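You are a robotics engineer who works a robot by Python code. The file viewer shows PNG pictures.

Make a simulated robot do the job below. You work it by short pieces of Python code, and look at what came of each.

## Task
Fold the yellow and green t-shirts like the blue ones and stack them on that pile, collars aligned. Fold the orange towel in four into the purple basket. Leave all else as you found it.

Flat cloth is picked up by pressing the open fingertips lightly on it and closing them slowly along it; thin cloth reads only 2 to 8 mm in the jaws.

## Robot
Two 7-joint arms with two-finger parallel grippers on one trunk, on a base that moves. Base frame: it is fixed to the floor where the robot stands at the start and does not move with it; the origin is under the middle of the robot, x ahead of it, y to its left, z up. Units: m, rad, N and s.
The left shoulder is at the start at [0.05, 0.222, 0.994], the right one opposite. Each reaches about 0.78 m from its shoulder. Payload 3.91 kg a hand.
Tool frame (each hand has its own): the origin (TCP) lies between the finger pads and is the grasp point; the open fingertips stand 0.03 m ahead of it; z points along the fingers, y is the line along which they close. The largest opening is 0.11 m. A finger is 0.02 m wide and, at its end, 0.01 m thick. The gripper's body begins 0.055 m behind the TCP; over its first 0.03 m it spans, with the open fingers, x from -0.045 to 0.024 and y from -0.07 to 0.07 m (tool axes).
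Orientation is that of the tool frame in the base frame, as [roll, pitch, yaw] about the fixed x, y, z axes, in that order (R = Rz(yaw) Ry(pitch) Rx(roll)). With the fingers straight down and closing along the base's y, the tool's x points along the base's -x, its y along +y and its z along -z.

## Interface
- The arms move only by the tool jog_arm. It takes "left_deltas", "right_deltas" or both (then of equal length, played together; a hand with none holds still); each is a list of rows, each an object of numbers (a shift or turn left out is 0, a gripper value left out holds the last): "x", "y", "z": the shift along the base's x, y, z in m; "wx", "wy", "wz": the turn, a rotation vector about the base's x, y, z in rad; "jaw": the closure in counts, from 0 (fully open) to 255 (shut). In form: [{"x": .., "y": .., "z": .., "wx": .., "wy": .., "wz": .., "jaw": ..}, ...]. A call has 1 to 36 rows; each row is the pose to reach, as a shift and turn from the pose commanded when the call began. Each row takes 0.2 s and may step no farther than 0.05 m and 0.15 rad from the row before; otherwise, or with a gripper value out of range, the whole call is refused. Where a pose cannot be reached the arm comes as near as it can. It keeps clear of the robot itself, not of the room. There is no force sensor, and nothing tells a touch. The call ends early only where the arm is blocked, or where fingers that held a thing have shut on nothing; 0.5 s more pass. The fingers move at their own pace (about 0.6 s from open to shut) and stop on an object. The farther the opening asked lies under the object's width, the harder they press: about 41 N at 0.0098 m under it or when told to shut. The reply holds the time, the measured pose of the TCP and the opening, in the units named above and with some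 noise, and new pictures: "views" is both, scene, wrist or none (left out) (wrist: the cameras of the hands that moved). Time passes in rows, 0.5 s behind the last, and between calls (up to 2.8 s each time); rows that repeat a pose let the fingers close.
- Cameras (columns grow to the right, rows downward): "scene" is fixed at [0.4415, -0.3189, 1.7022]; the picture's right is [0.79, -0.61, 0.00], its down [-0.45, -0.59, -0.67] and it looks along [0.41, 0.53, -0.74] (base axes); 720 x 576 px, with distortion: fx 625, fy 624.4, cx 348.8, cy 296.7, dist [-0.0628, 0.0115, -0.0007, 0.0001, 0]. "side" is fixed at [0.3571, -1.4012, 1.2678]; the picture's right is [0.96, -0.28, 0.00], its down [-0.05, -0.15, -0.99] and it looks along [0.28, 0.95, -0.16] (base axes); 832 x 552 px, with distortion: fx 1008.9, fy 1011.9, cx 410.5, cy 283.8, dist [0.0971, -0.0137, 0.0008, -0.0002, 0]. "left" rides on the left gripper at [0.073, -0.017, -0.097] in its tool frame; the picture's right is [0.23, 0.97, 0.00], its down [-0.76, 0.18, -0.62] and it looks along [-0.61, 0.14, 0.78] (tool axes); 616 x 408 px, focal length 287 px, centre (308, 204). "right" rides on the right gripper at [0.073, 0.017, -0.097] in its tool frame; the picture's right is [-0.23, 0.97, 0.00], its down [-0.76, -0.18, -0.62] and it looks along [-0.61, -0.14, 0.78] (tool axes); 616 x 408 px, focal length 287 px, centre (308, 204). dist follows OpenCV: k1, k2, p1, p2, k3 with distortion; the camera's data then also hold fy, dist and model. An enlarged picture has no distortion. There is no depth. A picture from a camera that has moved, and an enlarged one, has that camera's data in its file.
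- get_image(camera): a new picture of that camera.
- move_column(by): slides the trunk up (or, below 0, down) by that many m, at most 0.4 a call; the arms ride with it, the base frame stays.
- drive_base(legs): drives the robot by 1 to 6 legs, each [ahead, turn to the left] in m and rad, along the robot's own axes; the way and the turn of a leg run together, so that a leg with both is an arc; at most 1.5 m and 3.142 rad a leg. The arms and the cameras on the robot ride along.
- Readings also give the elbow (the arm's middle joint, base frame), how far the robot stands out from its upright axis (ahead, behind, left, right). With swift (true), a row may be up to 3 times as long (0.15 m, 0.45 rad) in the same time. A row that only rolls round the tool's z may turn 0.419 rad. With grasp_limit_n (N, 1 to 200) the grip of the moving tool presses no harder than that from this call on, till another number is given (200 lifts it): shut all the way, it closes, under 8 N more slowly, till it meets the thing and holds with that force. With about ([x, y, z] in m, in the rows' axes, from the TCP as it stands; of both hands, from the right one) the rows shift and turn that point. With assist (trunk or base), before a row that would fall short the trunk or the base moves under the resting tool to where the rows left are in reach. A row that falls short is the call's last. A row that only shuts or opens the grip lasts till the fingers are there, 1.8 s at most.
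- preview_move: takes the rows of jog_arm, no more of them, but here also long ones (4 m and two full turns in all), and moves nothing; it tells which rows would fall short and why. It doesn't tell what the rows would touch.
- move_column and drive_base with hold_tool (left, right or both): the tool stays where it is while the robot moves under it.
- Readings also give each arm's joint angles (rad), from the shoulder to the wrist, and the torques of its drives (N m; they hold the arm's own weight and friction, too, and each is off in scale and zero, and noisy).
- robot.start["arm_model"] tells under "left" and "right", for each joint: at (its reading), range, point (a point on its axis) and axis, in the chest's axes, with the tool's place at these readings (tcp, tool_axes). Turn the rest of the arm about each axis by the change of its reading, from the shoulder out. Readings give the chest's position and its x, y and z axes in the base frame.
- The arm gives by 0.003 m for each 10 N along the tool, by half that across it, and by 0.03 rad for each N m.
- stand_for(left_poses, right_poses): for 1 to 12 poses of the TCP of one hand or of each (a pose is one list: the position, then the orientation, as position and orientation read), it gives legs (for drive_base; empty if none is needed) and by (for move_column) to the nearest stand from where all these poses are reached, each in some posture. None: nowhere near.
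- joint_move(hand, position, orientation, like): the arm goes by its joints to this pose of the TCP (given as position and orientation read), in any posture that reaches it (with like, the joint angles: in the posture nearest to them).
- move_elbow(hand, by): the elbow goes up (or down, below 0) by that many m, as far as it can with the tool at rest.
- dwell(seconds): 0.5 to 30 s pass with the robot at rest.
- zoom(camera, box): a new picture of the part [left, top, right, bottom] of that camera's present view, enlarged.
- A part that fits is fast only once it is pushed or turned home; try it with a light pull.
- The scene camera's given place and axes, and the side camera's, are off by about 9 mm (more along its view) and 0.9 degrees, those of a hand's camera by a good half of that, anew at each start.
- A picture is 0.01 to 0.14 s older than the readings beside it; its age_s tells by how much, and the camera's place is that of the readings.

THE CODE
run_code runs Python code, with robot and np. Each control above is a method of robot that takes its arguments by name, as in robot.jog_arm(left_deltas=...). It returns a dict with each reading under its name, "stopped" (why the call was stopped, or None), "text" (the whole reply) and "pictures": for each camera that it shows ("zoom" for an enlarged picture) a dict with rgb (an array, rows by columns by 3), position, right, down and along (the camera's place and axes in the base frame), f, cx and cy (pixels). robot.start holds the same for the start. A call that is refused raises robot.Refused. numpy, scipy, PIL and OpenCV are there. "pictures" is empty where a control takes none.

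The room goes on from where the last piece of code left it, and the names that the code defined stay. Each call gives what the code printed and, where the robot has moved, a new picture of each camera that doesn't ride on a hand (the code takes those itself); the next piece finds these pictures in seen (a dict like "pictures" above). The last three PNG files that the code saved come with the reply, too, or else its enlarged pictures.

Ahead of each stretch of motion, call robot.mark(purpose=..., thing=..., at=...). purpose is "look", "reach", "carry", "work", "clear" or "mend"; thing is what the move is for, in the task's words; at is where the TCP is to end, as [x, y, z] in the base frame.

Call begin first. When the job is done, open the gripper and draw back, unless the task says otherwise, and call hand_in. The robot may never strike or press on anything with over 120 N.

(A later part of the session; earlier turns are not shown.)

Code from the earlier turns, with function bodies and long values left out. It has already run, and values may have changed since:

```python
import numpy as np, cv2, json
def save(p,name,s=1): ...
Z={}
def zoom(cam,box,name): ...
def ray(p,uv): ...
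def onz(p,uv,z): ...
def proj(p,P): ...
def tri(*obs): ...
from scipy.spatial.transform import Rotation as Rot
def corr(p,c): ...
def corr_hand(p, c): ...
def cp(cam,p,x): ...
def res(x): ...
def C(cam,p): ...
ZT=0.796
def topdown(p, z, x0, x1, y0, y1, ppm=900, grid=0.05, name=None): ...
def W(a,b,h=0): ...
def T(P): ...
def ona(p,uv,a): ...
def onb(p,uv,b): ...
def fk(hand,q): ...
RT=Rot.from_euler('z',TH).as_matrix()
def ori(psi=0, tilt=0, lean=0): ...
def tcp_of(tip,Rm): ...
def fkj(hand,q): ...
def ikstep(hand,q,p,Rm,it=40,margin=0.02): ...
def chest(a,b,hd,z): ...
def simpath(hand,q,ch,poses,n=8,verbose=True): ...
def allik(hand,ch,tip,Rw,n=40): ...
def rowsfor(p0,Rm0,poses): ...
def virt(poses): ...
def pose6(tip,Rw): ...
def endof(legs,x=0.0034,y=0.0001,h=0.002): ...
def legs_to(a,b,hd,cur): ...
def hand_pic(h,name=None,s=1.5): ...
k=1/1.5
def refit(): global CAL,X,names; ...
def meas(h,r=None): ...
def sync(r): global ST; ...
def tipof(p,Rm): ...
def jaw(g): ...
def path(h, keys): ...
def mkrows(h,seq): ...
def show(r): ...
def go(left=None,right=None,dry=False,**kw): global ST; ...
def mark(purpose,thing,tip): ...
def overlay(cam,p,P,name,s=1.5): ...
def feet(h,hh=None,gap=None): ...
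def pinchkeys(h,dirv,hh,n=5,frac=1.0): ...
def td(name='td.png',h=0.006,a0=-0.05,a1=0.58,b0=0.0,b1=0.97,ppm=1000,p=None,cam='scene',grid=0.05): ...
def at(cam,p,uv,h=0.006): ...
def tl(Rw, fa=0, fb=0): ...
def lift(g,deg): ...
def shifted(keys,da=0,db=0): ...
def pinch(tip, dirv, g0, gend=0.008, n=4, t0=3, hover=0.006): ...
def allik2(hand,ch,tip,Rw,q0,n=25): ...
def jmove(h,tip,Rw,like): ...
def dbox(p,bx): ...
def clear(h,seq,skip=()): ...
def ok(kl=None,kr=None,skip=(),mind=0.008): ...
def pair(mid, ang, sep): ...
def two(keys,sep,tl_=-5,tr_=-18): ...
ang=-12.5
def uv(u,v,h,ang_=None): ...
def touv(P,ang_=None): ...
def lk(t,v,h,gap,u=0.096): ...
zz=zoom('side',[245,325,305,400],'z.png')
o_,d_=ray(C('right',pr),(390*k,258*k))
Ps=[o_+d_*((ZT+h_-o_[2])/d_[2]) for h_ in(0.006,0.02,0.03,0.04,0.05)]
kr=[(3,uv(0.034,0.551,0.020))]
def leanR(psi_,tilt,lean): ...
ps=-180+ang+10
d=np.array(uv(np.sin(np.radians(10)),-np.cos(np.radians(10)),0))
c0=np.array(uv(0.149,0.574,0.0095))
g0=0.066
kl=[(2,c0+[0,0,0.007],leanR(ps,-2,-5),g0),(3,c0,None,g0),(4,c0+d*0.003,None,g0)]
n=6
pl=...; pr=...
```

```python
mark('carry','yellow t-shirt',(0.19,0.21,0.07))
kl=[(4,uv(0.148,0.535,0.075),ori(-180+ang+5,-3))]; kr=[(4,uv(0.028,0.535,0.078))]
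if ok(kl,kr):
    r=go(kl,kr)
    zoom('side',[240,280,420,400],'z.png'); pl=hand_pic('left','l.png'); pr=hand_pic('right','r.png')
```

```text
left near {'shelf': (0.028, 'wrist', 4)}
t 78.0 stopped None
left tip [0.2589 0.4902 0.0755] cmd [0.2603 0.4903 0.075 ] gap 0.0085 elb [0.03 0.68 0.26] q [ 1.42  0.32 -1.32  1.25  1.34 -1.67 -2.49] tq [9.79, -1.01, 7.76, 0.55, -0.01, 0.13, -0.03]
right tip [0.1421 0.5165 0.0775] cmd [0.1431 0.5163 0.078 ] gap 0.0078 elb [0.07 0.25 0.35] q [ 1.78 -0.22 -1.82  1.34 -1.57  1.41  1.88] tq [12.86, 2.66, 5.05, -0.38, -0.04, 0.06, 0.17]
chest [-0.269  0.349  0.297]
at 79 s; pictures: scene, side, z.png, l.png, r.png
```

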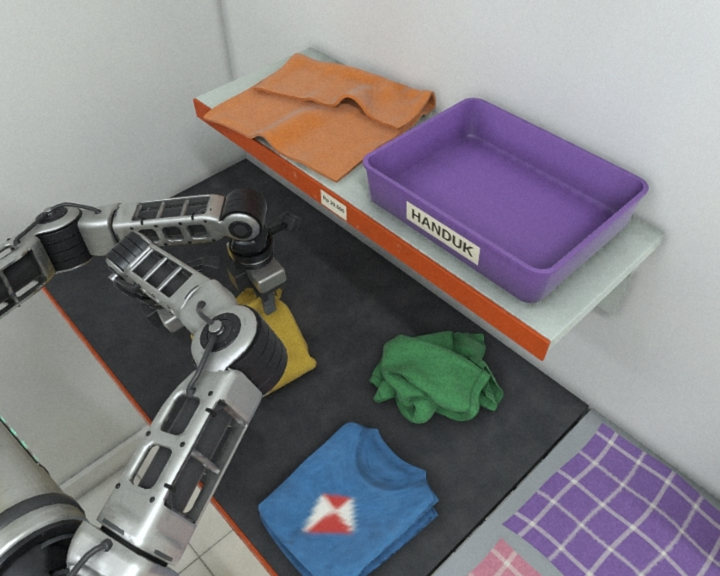

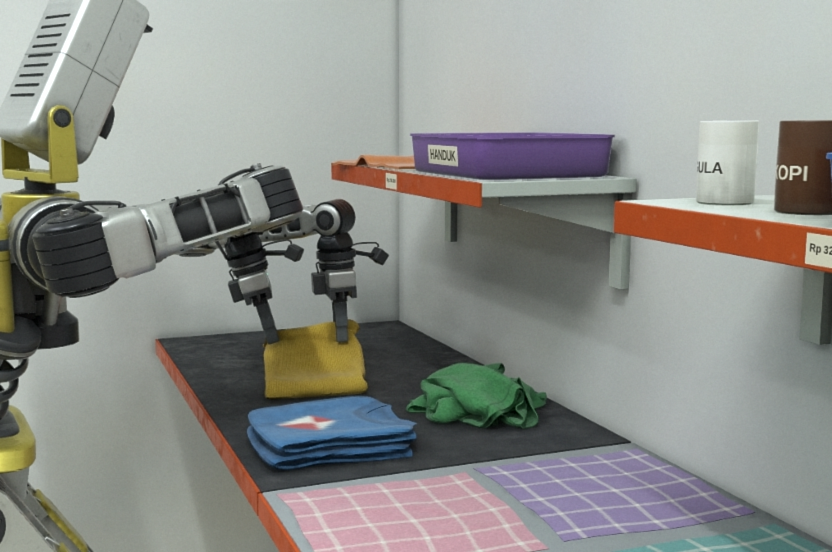

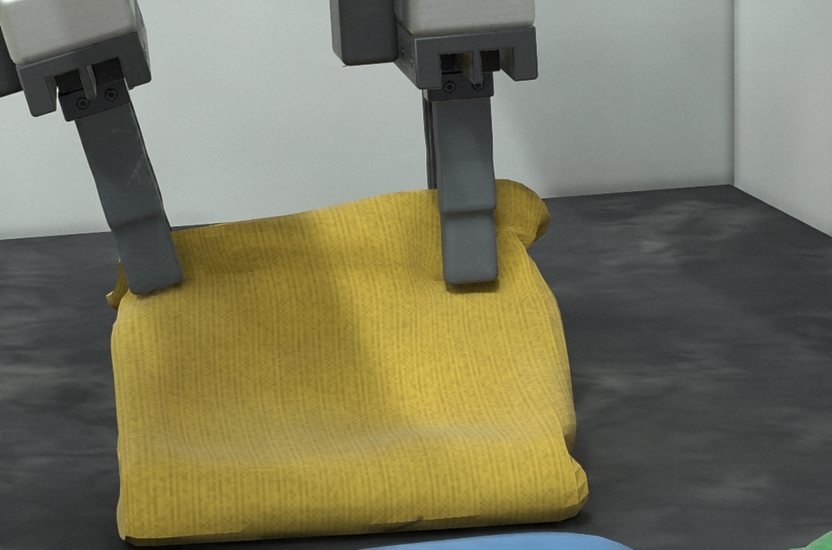

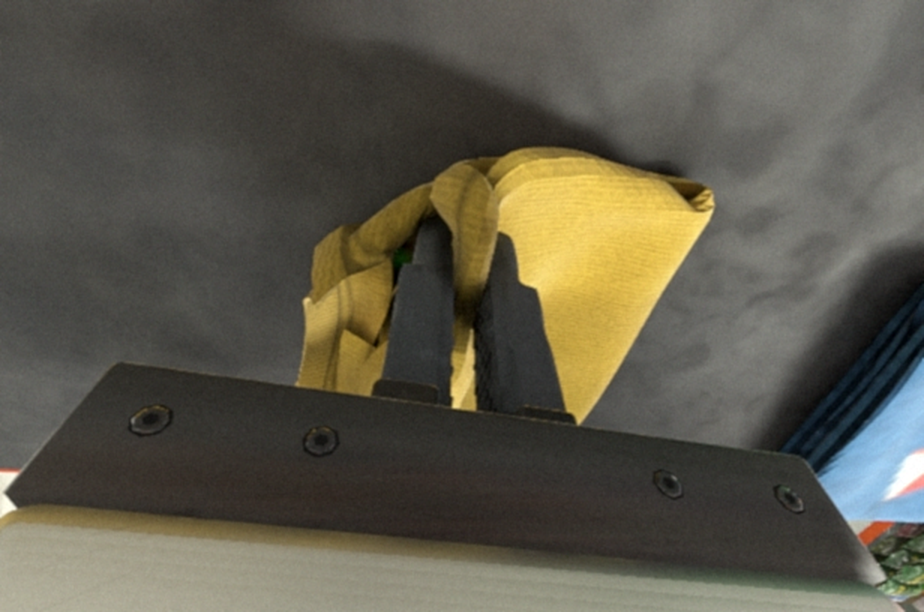

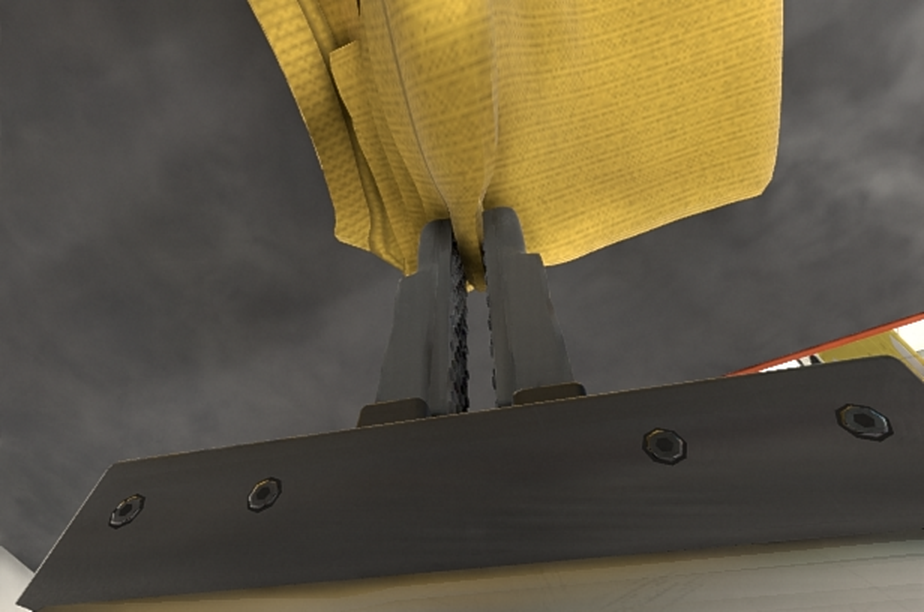

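```python
kl,kr=two([(4,(0.168,0.435,0.14),-2),(10,(0.125,0.355,0.195),42),(19,(0.082,0.252,0.205),108)],0.120,tl_=-3,tr_=-16)
if ok(kl,kr):
    r=go(kl,kr)
    if not r['stopped']:
        r=robot.drive_base(legs=[[0.0,-0.314]]); sync(r); show(r)
    zoom('side',[170,220,430,480],'z.png'); pl=hand_pic('left','l.png'); pr=hand_pic('right','r.png')
```

```text
left near {'shelf': (0.022, 'wrist', 1)}
t 82.9 stopped None
left tip [0.0628 0.3086 0.2043] cmd [0.0635 0.3091 0.205 ] gap 0.0082 elb [0.04 0.58 0.4 ] q [ 1.91 -0.   -1.48  1.61  1.93 -1.69  0.28] tq [7.1, 2.22, 8.17, -2.6, 0.2, 0.03, 0.1]
right tip [0.0995 0.1949 0.2063] cmd [0.1005 0.1949 0.207 ] gap 0.0068 elb [-0.02 -0.1   0.34] q [ 1.79  1.09 -1.4   2.06 -1.11  1.64 -0.73] tq [9.52, -0.97, 5.11, 0.17, 0.15, -0.25, 0.26]
chest [-0.269  0.349  0.297]
t 84.6 stopped None
left tip [0.0352 0.2097 0.2051] cmd [0.0352 0.2097 0.2051] gap 0.0082 elb [0.09 0.48 0.4 ] q [ 1.91 -0.   -1.48  1.61  1.93 -1.69  0.28] tq [7.02, 2.5, 7.62, -1.86, 0.02, 0.0, -0.02]
right tip [0.0354 0.0903 0.2062] cmd [0.0354 0.0903 0.2062] gap 0.0068 elb [-0.17 -0.16  0.34] q [ 1.79  1.09 -1.4   2.06 -1.11  1.64 -0.73] tq [9.18, -0.76, 4.72, -0.43, 0.19, -0.22, 0.26]
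chest [-0.269  0.349  0.297]
at 86 s; pictures: scene, side, z.png, l.png, r.png
```

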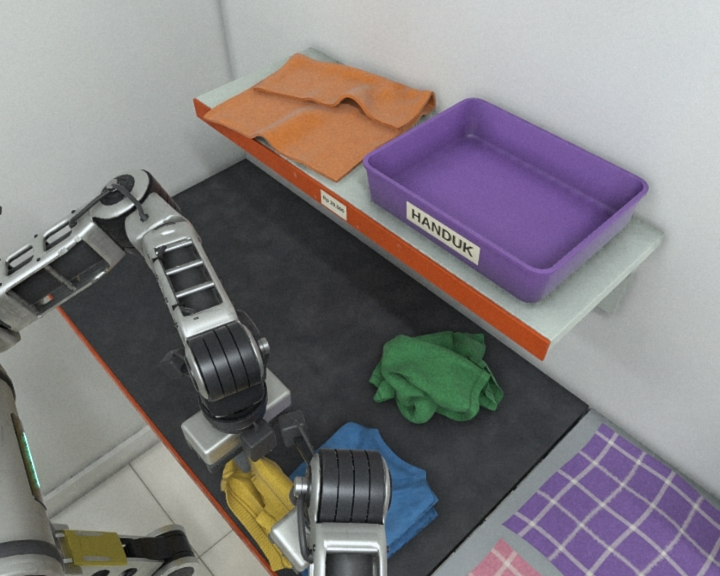

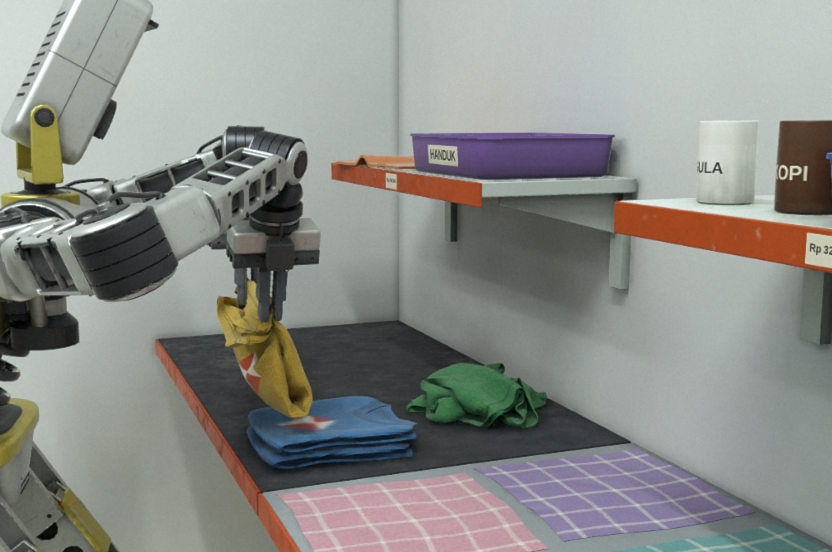

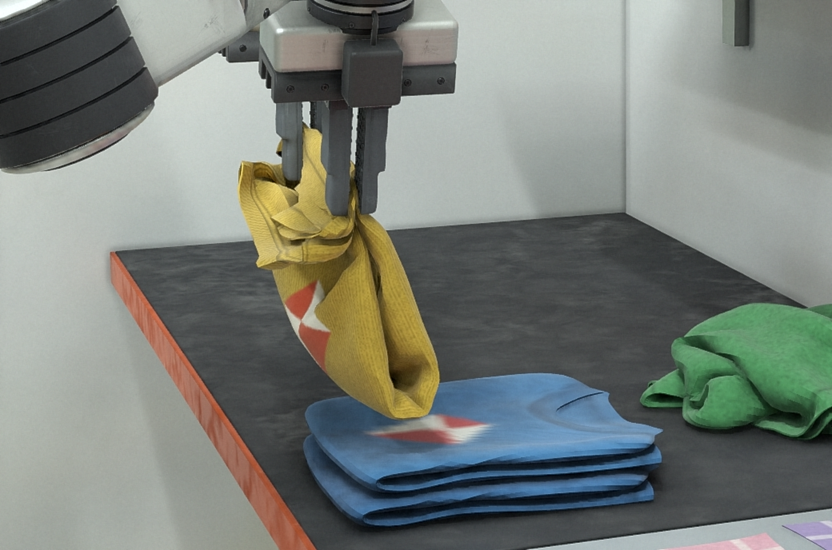

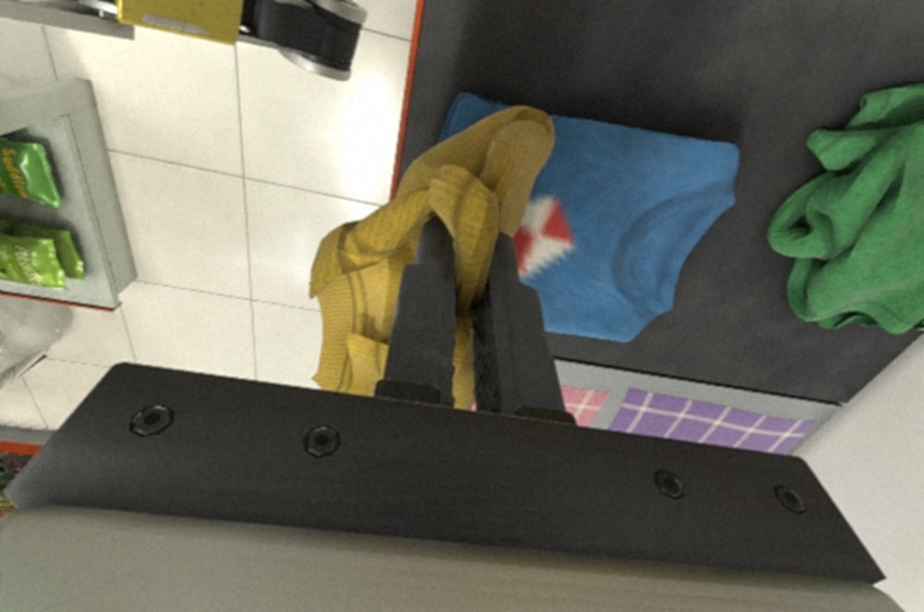

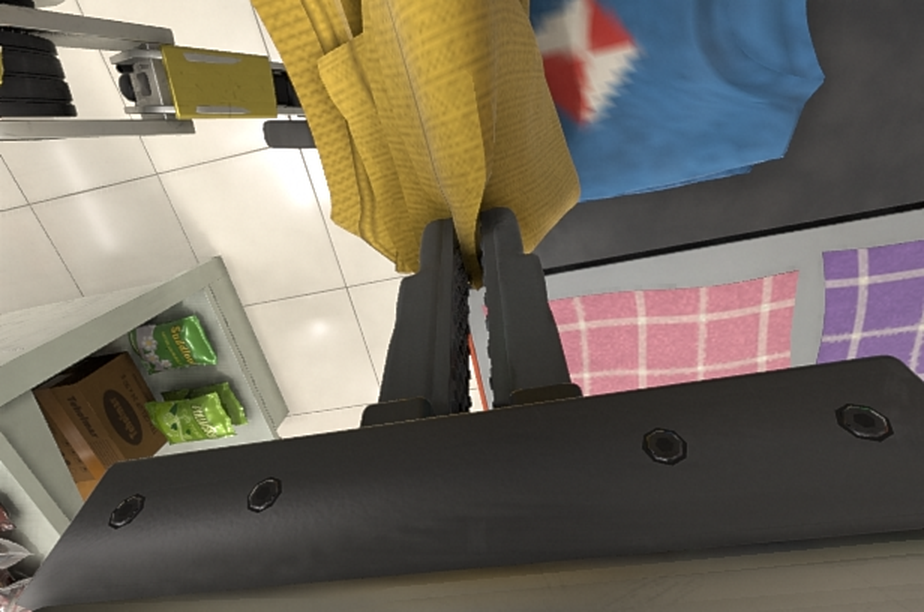

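```python
zz=Z['z.png']
print('bottom right',onb(C('side',zz),(408,418),0.07).round(3),onb(C('side',zz),(439,385),0.07).round(3))
for h_ in(0.07,0.085): print(at('left',pl,(535*k,107*k),h_),at('left',pl,(553*k,125*k),h_),at('right',pr,(580*k,195*k),h_))
print('blue',[at('left',pl,(u*k,v*k),0.033) for u,v in[(462,93),(737,146),(734,203),(674,308),(630,341)]],at('right',pr,(824*k,78*k),0.033),at('right',pr,(783*k,156*k),0.03))
```

```text
bottom right [0.065 0.07  0.072] [0.085 0.07  0.092]
[0.072 0.238 0.07 ] [0.085 0.231 0.07 ] [0.094 0.069 0.07 ]
[0.069 0.24  0.085] [0.082 0.234 0.085] [0.091 0.072 0.085]
blue [array([0.031, 0.23 , 0.033]), array([0.223, 0.241, 0.033]), array([0.245, 0.204, 0.033]), array([0.251, 0.106, 0.033]), array([0.23 , 0.063, 0.033])] [0.252 0.103 0.033] [0.233 0.06  0.03 ]
at 86 s; pictures: none, as the robot has not moved
```

```python
mark('carry','yellow t-shirt',(0.157,0.206,0.08))
bm=0.146
kl,kr=two([(2,(0.016,bm,0.185),90),(4,(0.022,bm,0.163),90),(7,(0.07,bm,0.148),90),(10,(0.12,bm,0.12),90),(13,(0.152,bm,0.082),90)],0.120,tl_=-3,tr_=-16)
if ok(kl,kr):
    r=go(kl,kr)
    zoom('side',[220,330,440,480],'z.png'); pl=hand_pic('left','l.png'); pr=hand_pic('right','r.png')
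```

```text
t 88.8 stopped None
left tip [0.1514 0.2062 0.0819] cmd [0.152 0.206 0.082] gap 0.0082 elb [0.11 0.48 0.32] q [ 1.67  0.01 -1.69  1.32  1.69 -1.53 -0.07] tq [8.97, 0.16, 7.39, -1.35, -0.14, 0.04, -0.02]
right tip [0.1518 0.0865 0.0842] cmd [0.152 0.086 0.084] gap 0.0068 elb [-0.1  -0.12  0.29] q [ 1.55  0.83 -1.54  1.65 -1.36  1.42 -0.97] tq [12.77, 1.51, 5.43, 1.74, 0.2, -0.27, 0.22]
chest [-0.269  0.349  0.297]
at 90 s; pictures: scene, side, z.png, l.png, r.png
```

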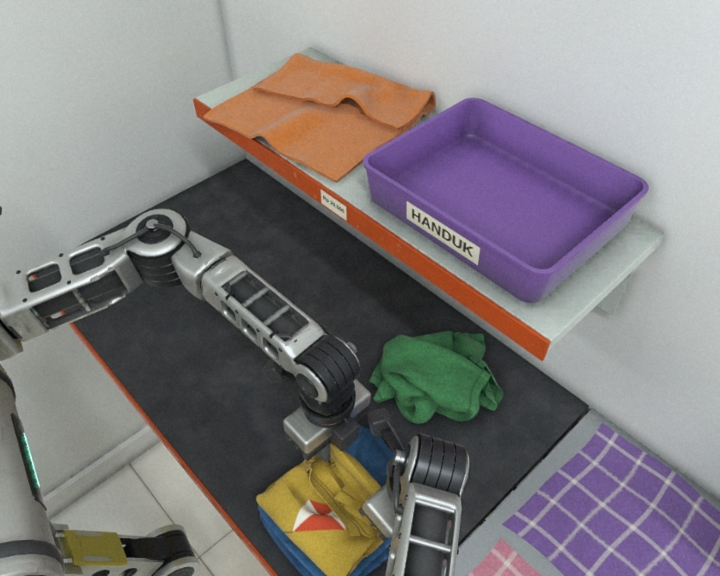

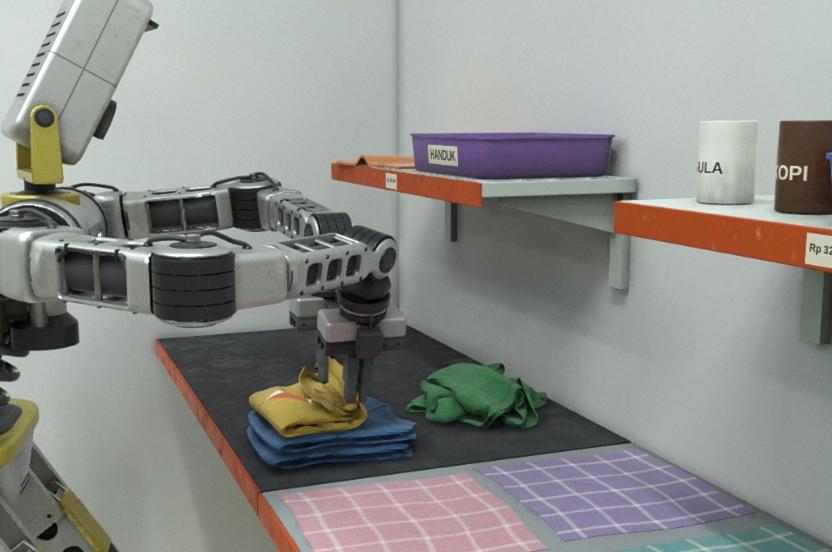

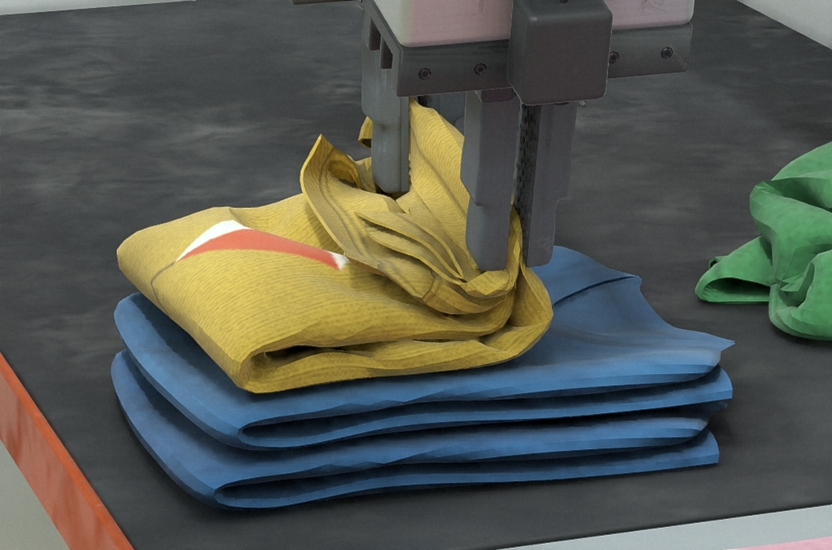

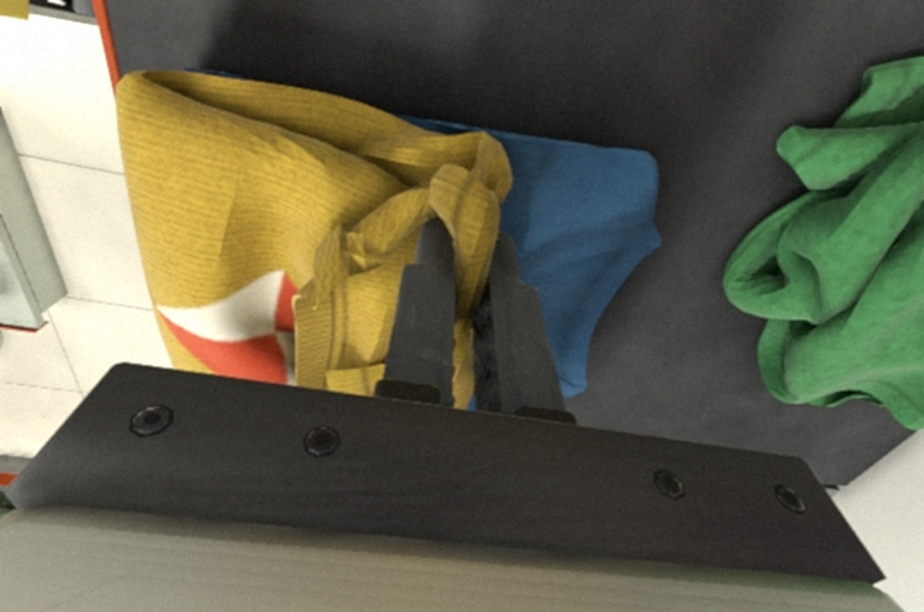

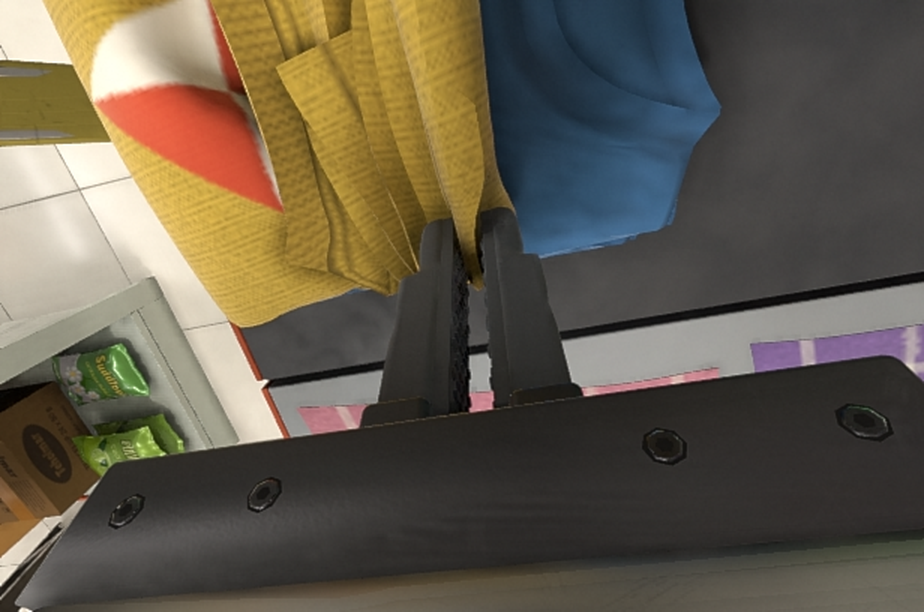

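```python
mark('work','yellow t-shirt',(0.27,0.206,0.07))
def sk(t,a,h,gap,ln=0,**kw): return (t,(a,bm,h+(lift(gap,ln) if gap else 0)),90,dict(lean=-ln,gap=gap,**kw))
kl,kr=two([sk(1,0.157,0.081,0.02),sk(2,0.168,0.080,0.04),sk(4,0.195,0.078,0.04),sk(6,0.222,0.076,0.04,4)],0.120,tl_=-3,tr_=-16)
print(T(W(0,0)+kl[-1][2][:,2]).round(2))
if ok(kl,kr):
    r=go(kl,kr)
    zoom('side',[220,330,440,480],'z.png'); pl=hand_pic('left','l.png'); pr=hand_pic('right','r.png')
```

```text
[ 0.07  0.05 -1.  ]
t 92.6 stopped None
left tip [0.2221 0.2061 0.0783] cmd [0.222 0.206 0.078] gap 0.0401 elb [0.11 0.46 0.32] q [ 1.66 -0.05 -1.73  1.05  1.64 -1.51 -0.28] tq [9.96, -0.53, 6.7, -1.47, -0.08, 0.01, 0.05]
right tip [0.2216 0.0857 0.08  ] cmd [0.222 0.086 0.08 ] gap 0.0398 elb [-0.06 -0.09  0.29] q [ 1.53  0.66 -1.53  1.36 -1.39  1.39 -1.11] tq [15.07, 1.44, 5.54, 1.86, 0.32, -0.25, 0.27]
chest [-0.269  0.349  0.299]
at 94 s; pictures: scene, side, z.png, l.png, r.png
```

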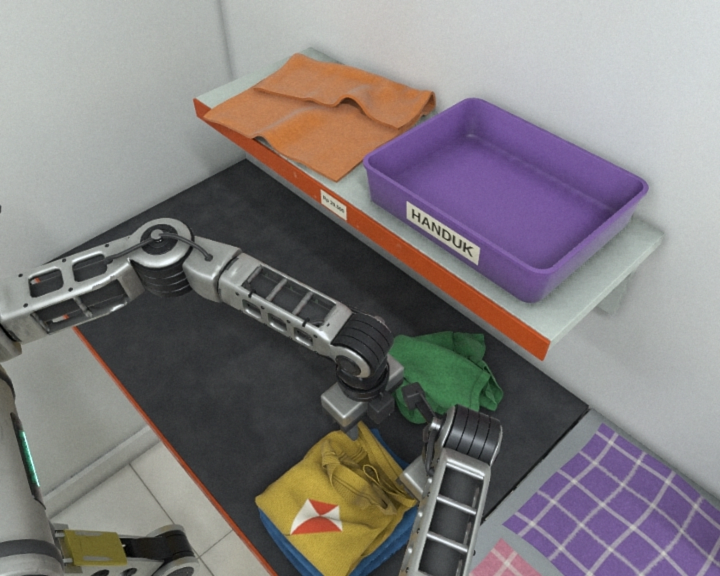

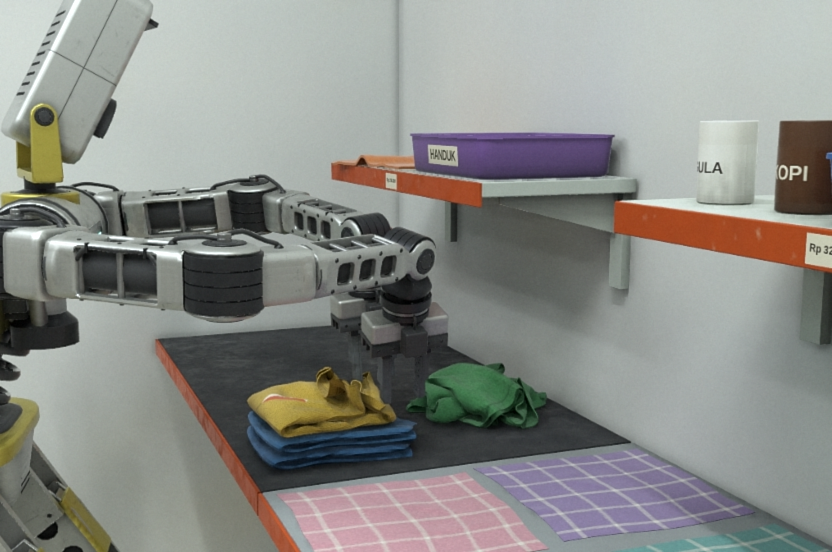

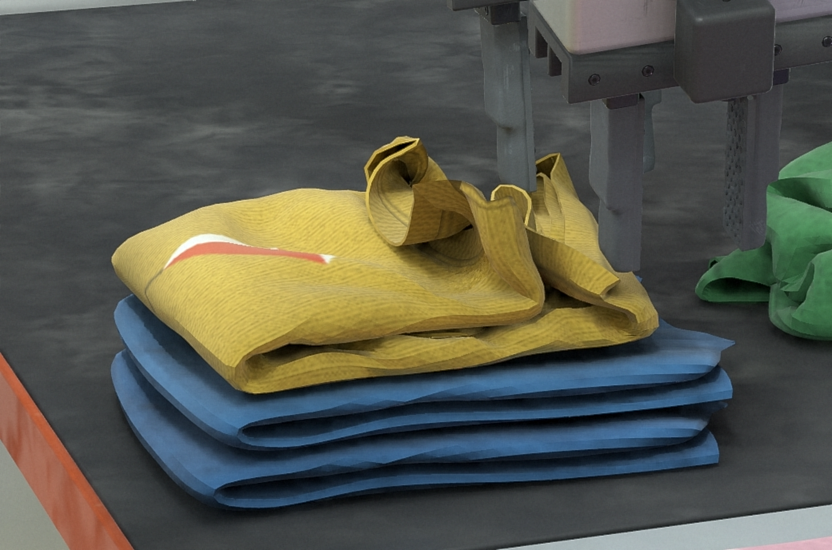

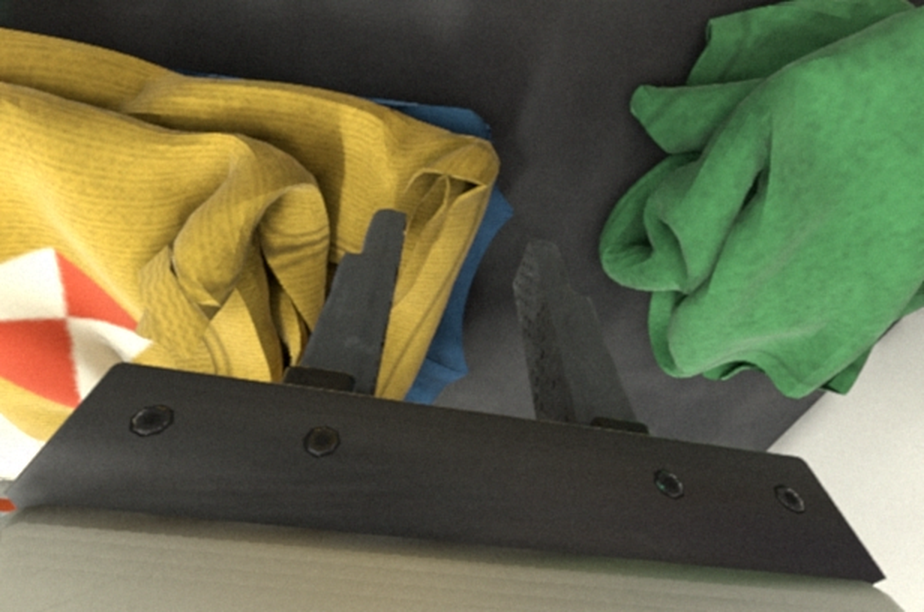

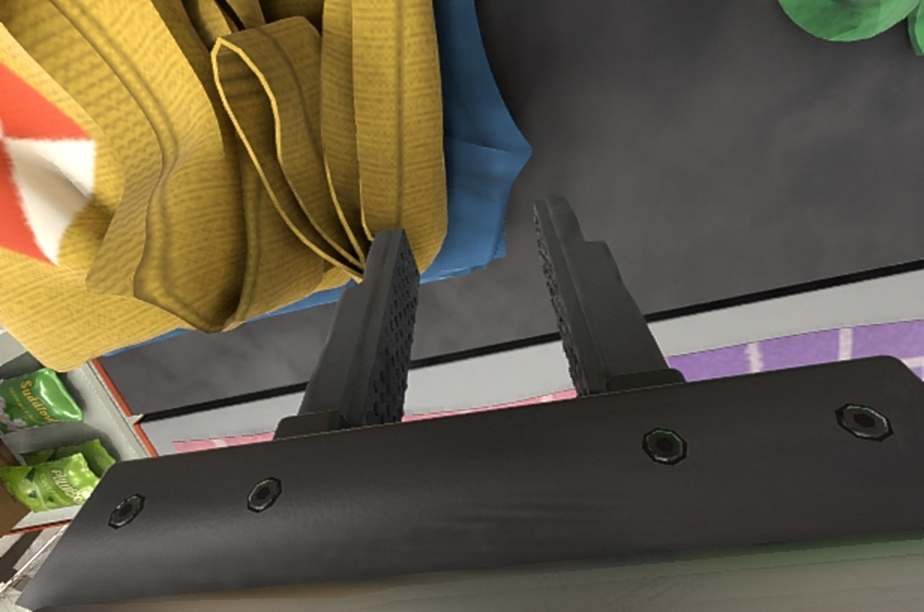

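```python
kl,kr=two([sk(1,0.226,0.071,0.034,5),sk(3,0.25,0.066,0.024,8),sk(5,0.272,0.064,0.02,11),sk(6,0.274,0.08,0.02,11),sk(8,0.235,0.125,0.02,8),sk(11,0.13,0.135,0.02,5)],0.120,tl_=-3,tr_=-16)
if ok(kl,kr):
    r=go(kl,kr)
    zoom('side',[220,330,440,480],'z.png'); pl=hand_pic('left','l.png'); pr=hand_pic('right','r.png')
```

```text
left near {'shelf': (0.033, 'wrist', 7)}
right near {'shelf': (0.033, 'wrist', 7)}
t 98.1 stopped None
left tip [0.1298 0.2062 0.137 ] cmd [0.13   0.206  0.1366] gap 0.0201 elb [0.11 0.48 0.36] q [ 1.81  0.02 -1.65  1.45  1.73 -1.59  0.05] tq [8.09, 0.48, 7.96, -2.25, 0.03, -0.05, 0.01]
right tip [0.1293 0.086  0.1387] cmd [0.13   0.086  0.1386] gap 0.0197 elb [-0.12 -0.14  0.31] q [ 1.66  0.93 -1.5   1.82 -1.33  1.45 -0.89] tq [11.16, 0.0, 5.95, 0.53, 0.36, -0.21, 0.17]
chest [-0.269  0.349  0.295]
at 98 s; pictures: scene, side, z.png, l.png, r.png
```

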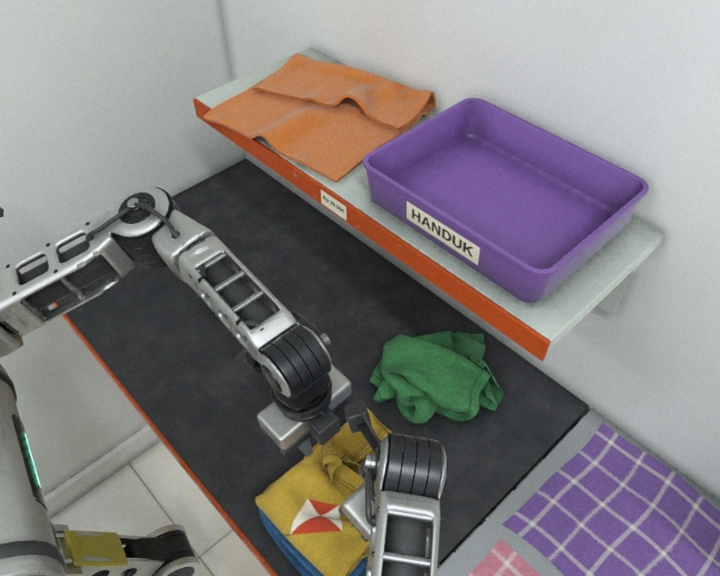

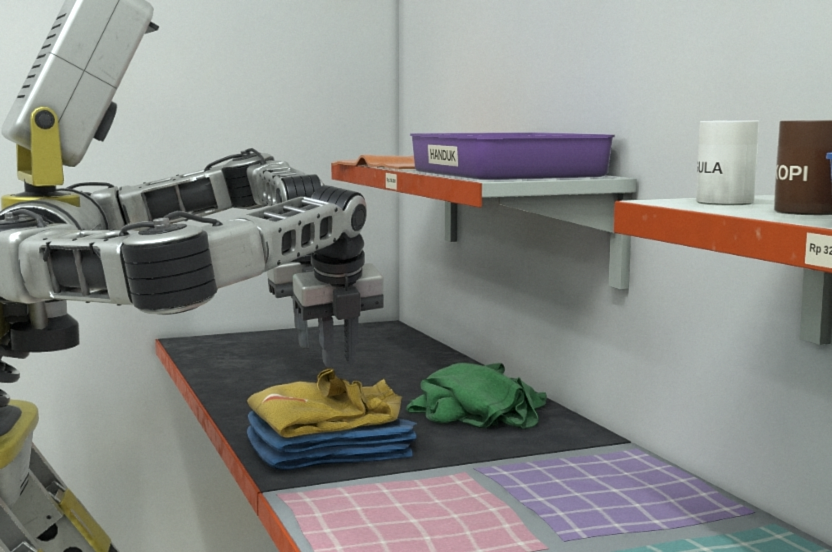

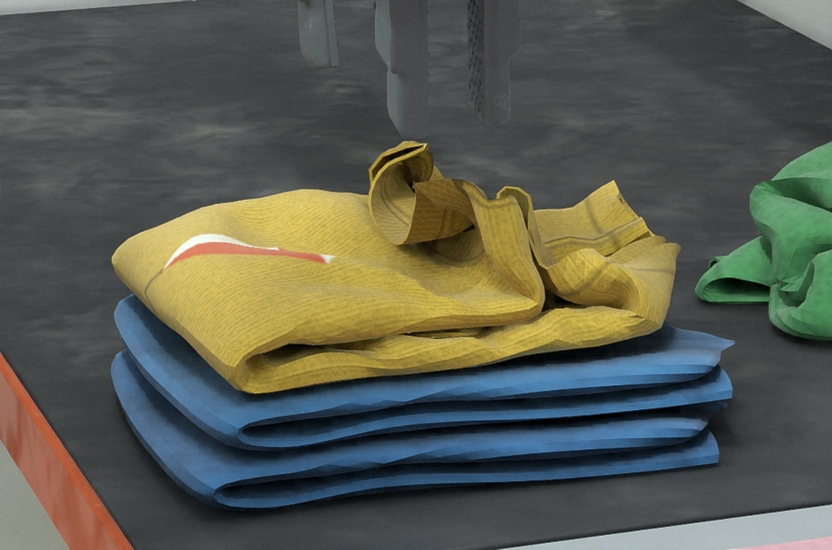

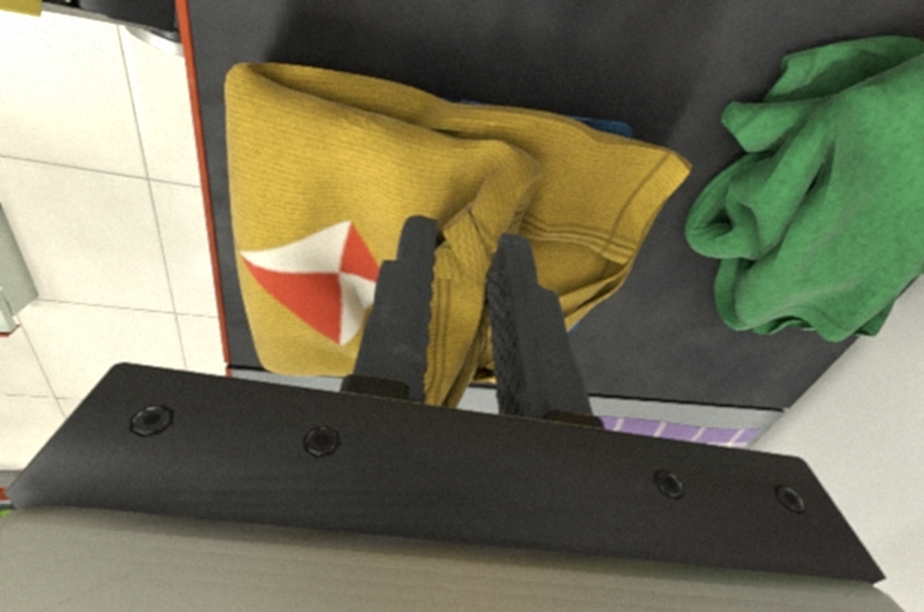

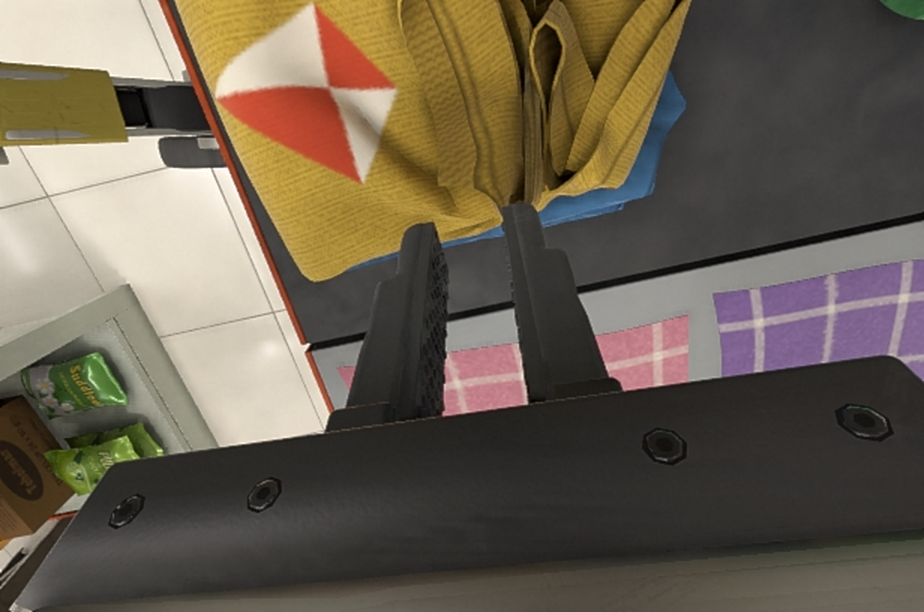

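```python
zs=zoom('side',[300,355,420,440],'z.png'); zr=zoom('right',[230,0,490,170],'zr.png'); zc=zoom('scene',[270,400,410,520],'zc.png')
```

```text
at 98 s; pictures: z.png, zr.png, zc.png
```

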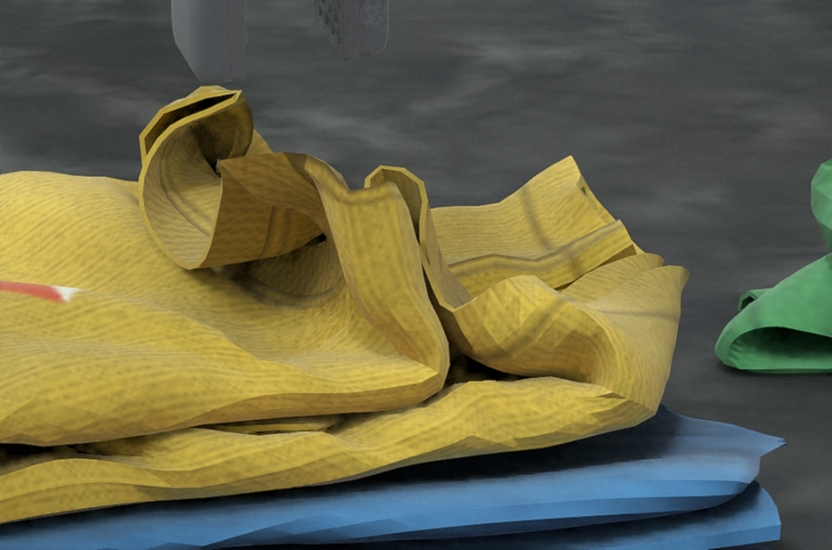

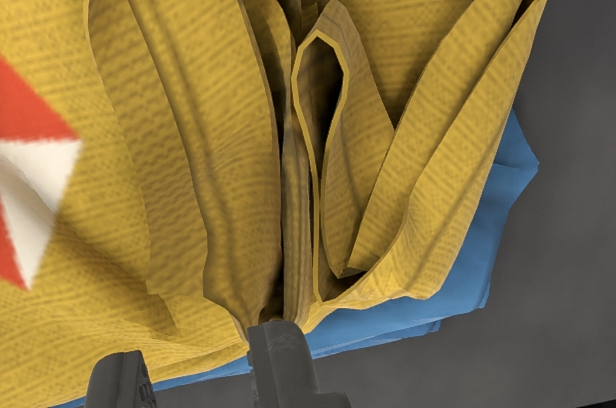

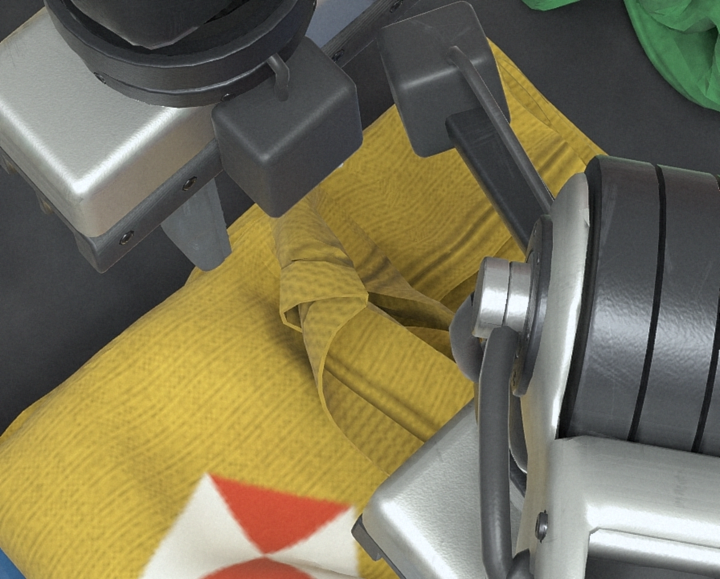

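```python
def tr(*obs):
    P,e=tri(*[(C(c,p),uv_) for c,p,uv_ in obs]); return T(P).round(3),e
print('lipcorner',tr(('right',zr,(318,302)),('side',zs,(455,310))))
print('flaploop',tr(('right',zr,(318,32)),('side',zs,(392,168))))
print('hemedge',tr(('right',zr,(408,205)),('side',zs,(530,277))))
print('collartipR',tr(('right',zr,(150,293)),('side',zs,(222,162))))
print('collar base',tr(('right',zr,(205,298)),('side',zs,(306,157))))
print('hem L',tr(('left',pl,(690*k,168*k)),('side',zs,(572,156))))
print('collar tip L',tr(('scene',zc,(368,298)),('side',zs,(240,92))))
print('logo',tr(('right',pr,(329*k,88*k)),('left',pl,(340*k,273*k))))
print('fold L',tr(('left',pl,(235*k,66*k)),('scene',seen['scene'],(256,500))))
```

```text
lipcorner (array([0.167, 0.083, 0.078]), [0.0004, 0.0004])
flaploop (array([0.174, 0.146, 0.093]), [0.0007, 0.0007])
hemedge (array([0.193, 0.104, 0.078]), [0.0015, 0.0015])
collartipR (array([0.121, 0.1  , 0.111]), [0.0003, 0.0003])
collar base (array([0.136, 0.095, 0.111]), [0.002, 0.002])
hem L (array([0.247, 0.233, 0.067]), [0.001, 0.001])
collar tip L (array([0.146, 0.17 , 0.107]), [0.0001, 0.0001])
logo (array([0.083, 0.146, 0.069]), [0.0007, 0.0007])
fold L (array([0.035, 0.231, 0.053]), [0.0005, 0.0005])
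at 98 s; pictures: none, as the robot has not moved
```

```python
oRp=ori(-90,-16); oLp=ori(-90,-3)
kr=[(2,(0.177,0.103,0.125),oRp,0.0),(5,(0.179,0.101,0.066)),(8,(0.22,0.095,0.061),tl(oRp,4)),(10,(0.252,0.09,0.058),tl(oRp,8)),(11,(0.256,0.09,0.075)),(13,(0.22,0.092,0.13)),(16,(0.115,0.098,0.14),oRp)]
kl=[(4,(0.10,0.215,0.135),oLp,0.0)]
if ok(kl,kr):
    r=go(kl,kr)
    zs=zoom('side',[280,345,430,450],'z.png'); pl=hand_pic('left','l.png'); pr=hand_pic('right','r.png')
```

```text
t 101.9 stopped None
left tip [0.0995 0.2149 0.1348] cmd [0.1   0.215 0.135] gap 0.0 elb [0.11 0.49 0.36] q [ 1.78  0.04 -1.62  1.52  1.78 -1.6   0.1 ] tq [8.62, 0.33, 8.01, -1.74, 0.06, -0.06, 0.05]
right tip [0.1148 0.0976 0.1403] cmd [0.115 0.098 0.14 ] gap 0.0 elb [-0.11 -0.14  0.31] q [ 1.65  0.9  -1.49  1.82 -1.28  1.51 -0.84] tq [11.79, 0.3, 5.28, 0.79, 0.42, -0.31, 0.21]
chest [-0.269  0.349  0.298]
at 102 s; pictures: scene, side, z.png, l.png, r.png
```

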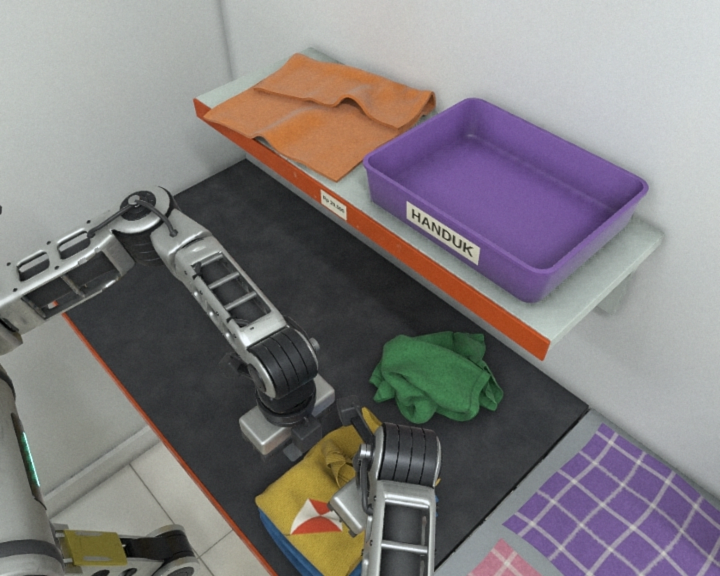

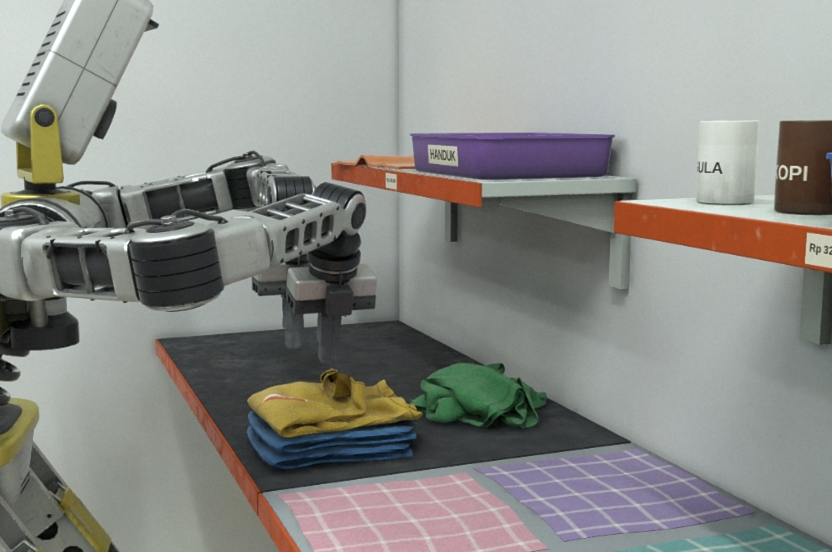

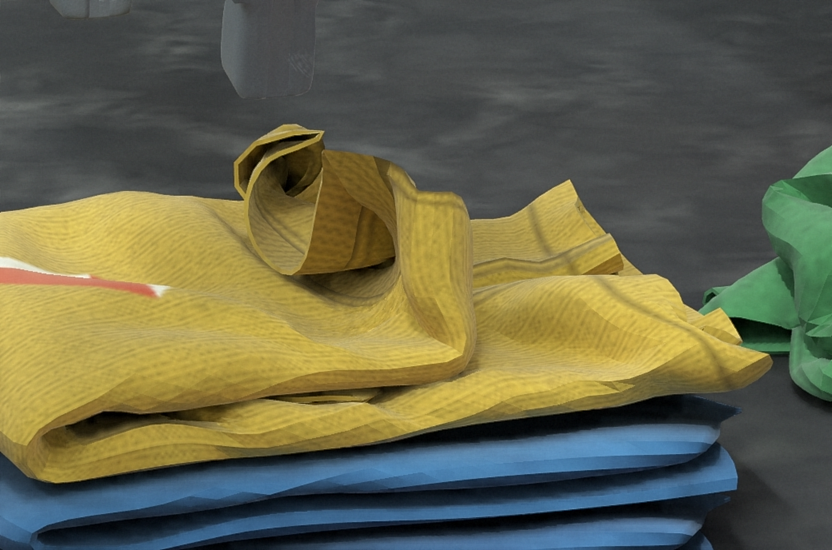

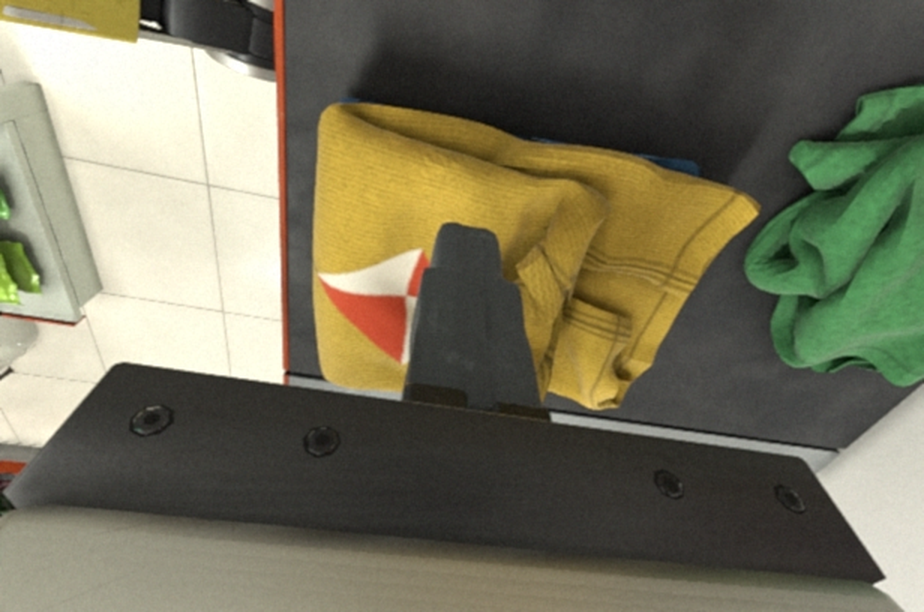

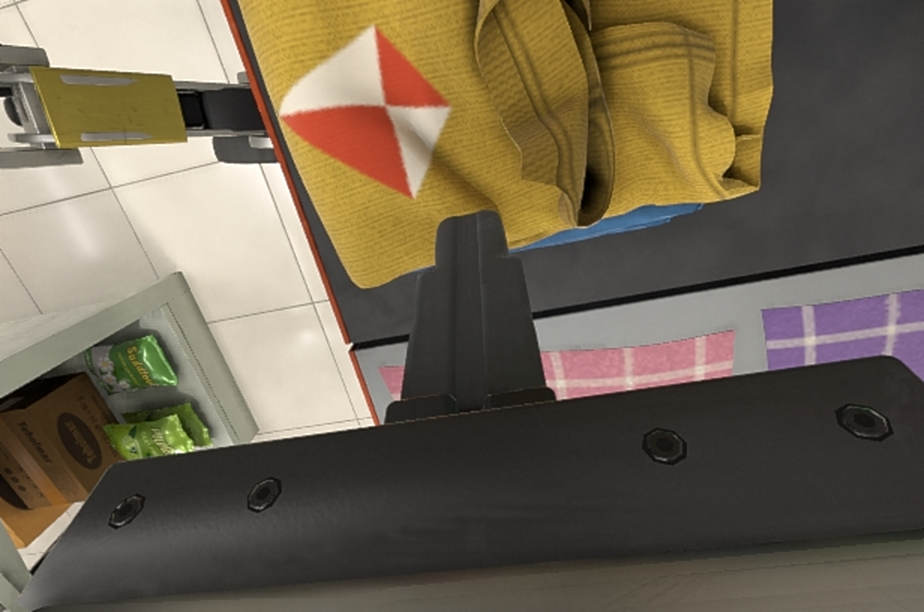

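```python
oRp=ori(-90,-20); oLp=ori(-90,2)
kl=[(3,(0.092,0.2,0.085),oLp),(4,(0.102,0.2,0.076)),(7,(0.15,0.203,0.073),tl(oLp,4)),(10,(0.20,0.21,0.071),tl(oLp,8)),(13,(0.245,0.215,0.071),tl(oLp,12)),(14,(0.25,0.215,0.085)),(16,(0.235,0.23,0.125))]
kr=[(3,(0.092,0.097,0.085),oRp),(4,(0.102,0.097,0.076)),(7,(0.15,0.095,0.073),tl(oRp,4)),(10,(0.20,0.09,0.071),tl(oRp,8)),(13,(0.245,0.088,0.071),tl(oRp,12)),(14,(0.25,0.088,0.085)),(16,(0.235,0.085,0.125))]
if ok(kl,kr):
    r=go(kl,kr)
    zs=zoom('side',[220,330,440,480],'z.png'); pl=hand_pic('left','l.png'); pr=hand_pic('right','r.png')
```

```text
t 105.5 stopped None
left tip [0.2348 0.2302 0.125 ] cmd [0.235 0.23  0.125] gap 0.0 elb [0.11 0.52 0.35] q [ 1.77  0.13 -1.71  1.33  1.59 -1.44 -0.18] tq [9.42, -0.09, 8.08, -2.15, -0.07, 0.02, 0.02]
right tip [0.2346 0.0851 0.1247] cmd [0.235 0.085 0.125] gap 0.0 elb [-0.07 -0.11  0.3 ] q [ 1.58  0.73 -1.48  1.42 -1.37  1.32 -1.14] tq [13.75, 0.53, 5.82, 1.25, 0.43, -0.34, 0.27]
chest [-0.269  0.349  0.297]
at 105 s; pictures: scene, side, z.png, l.png, r.png
```

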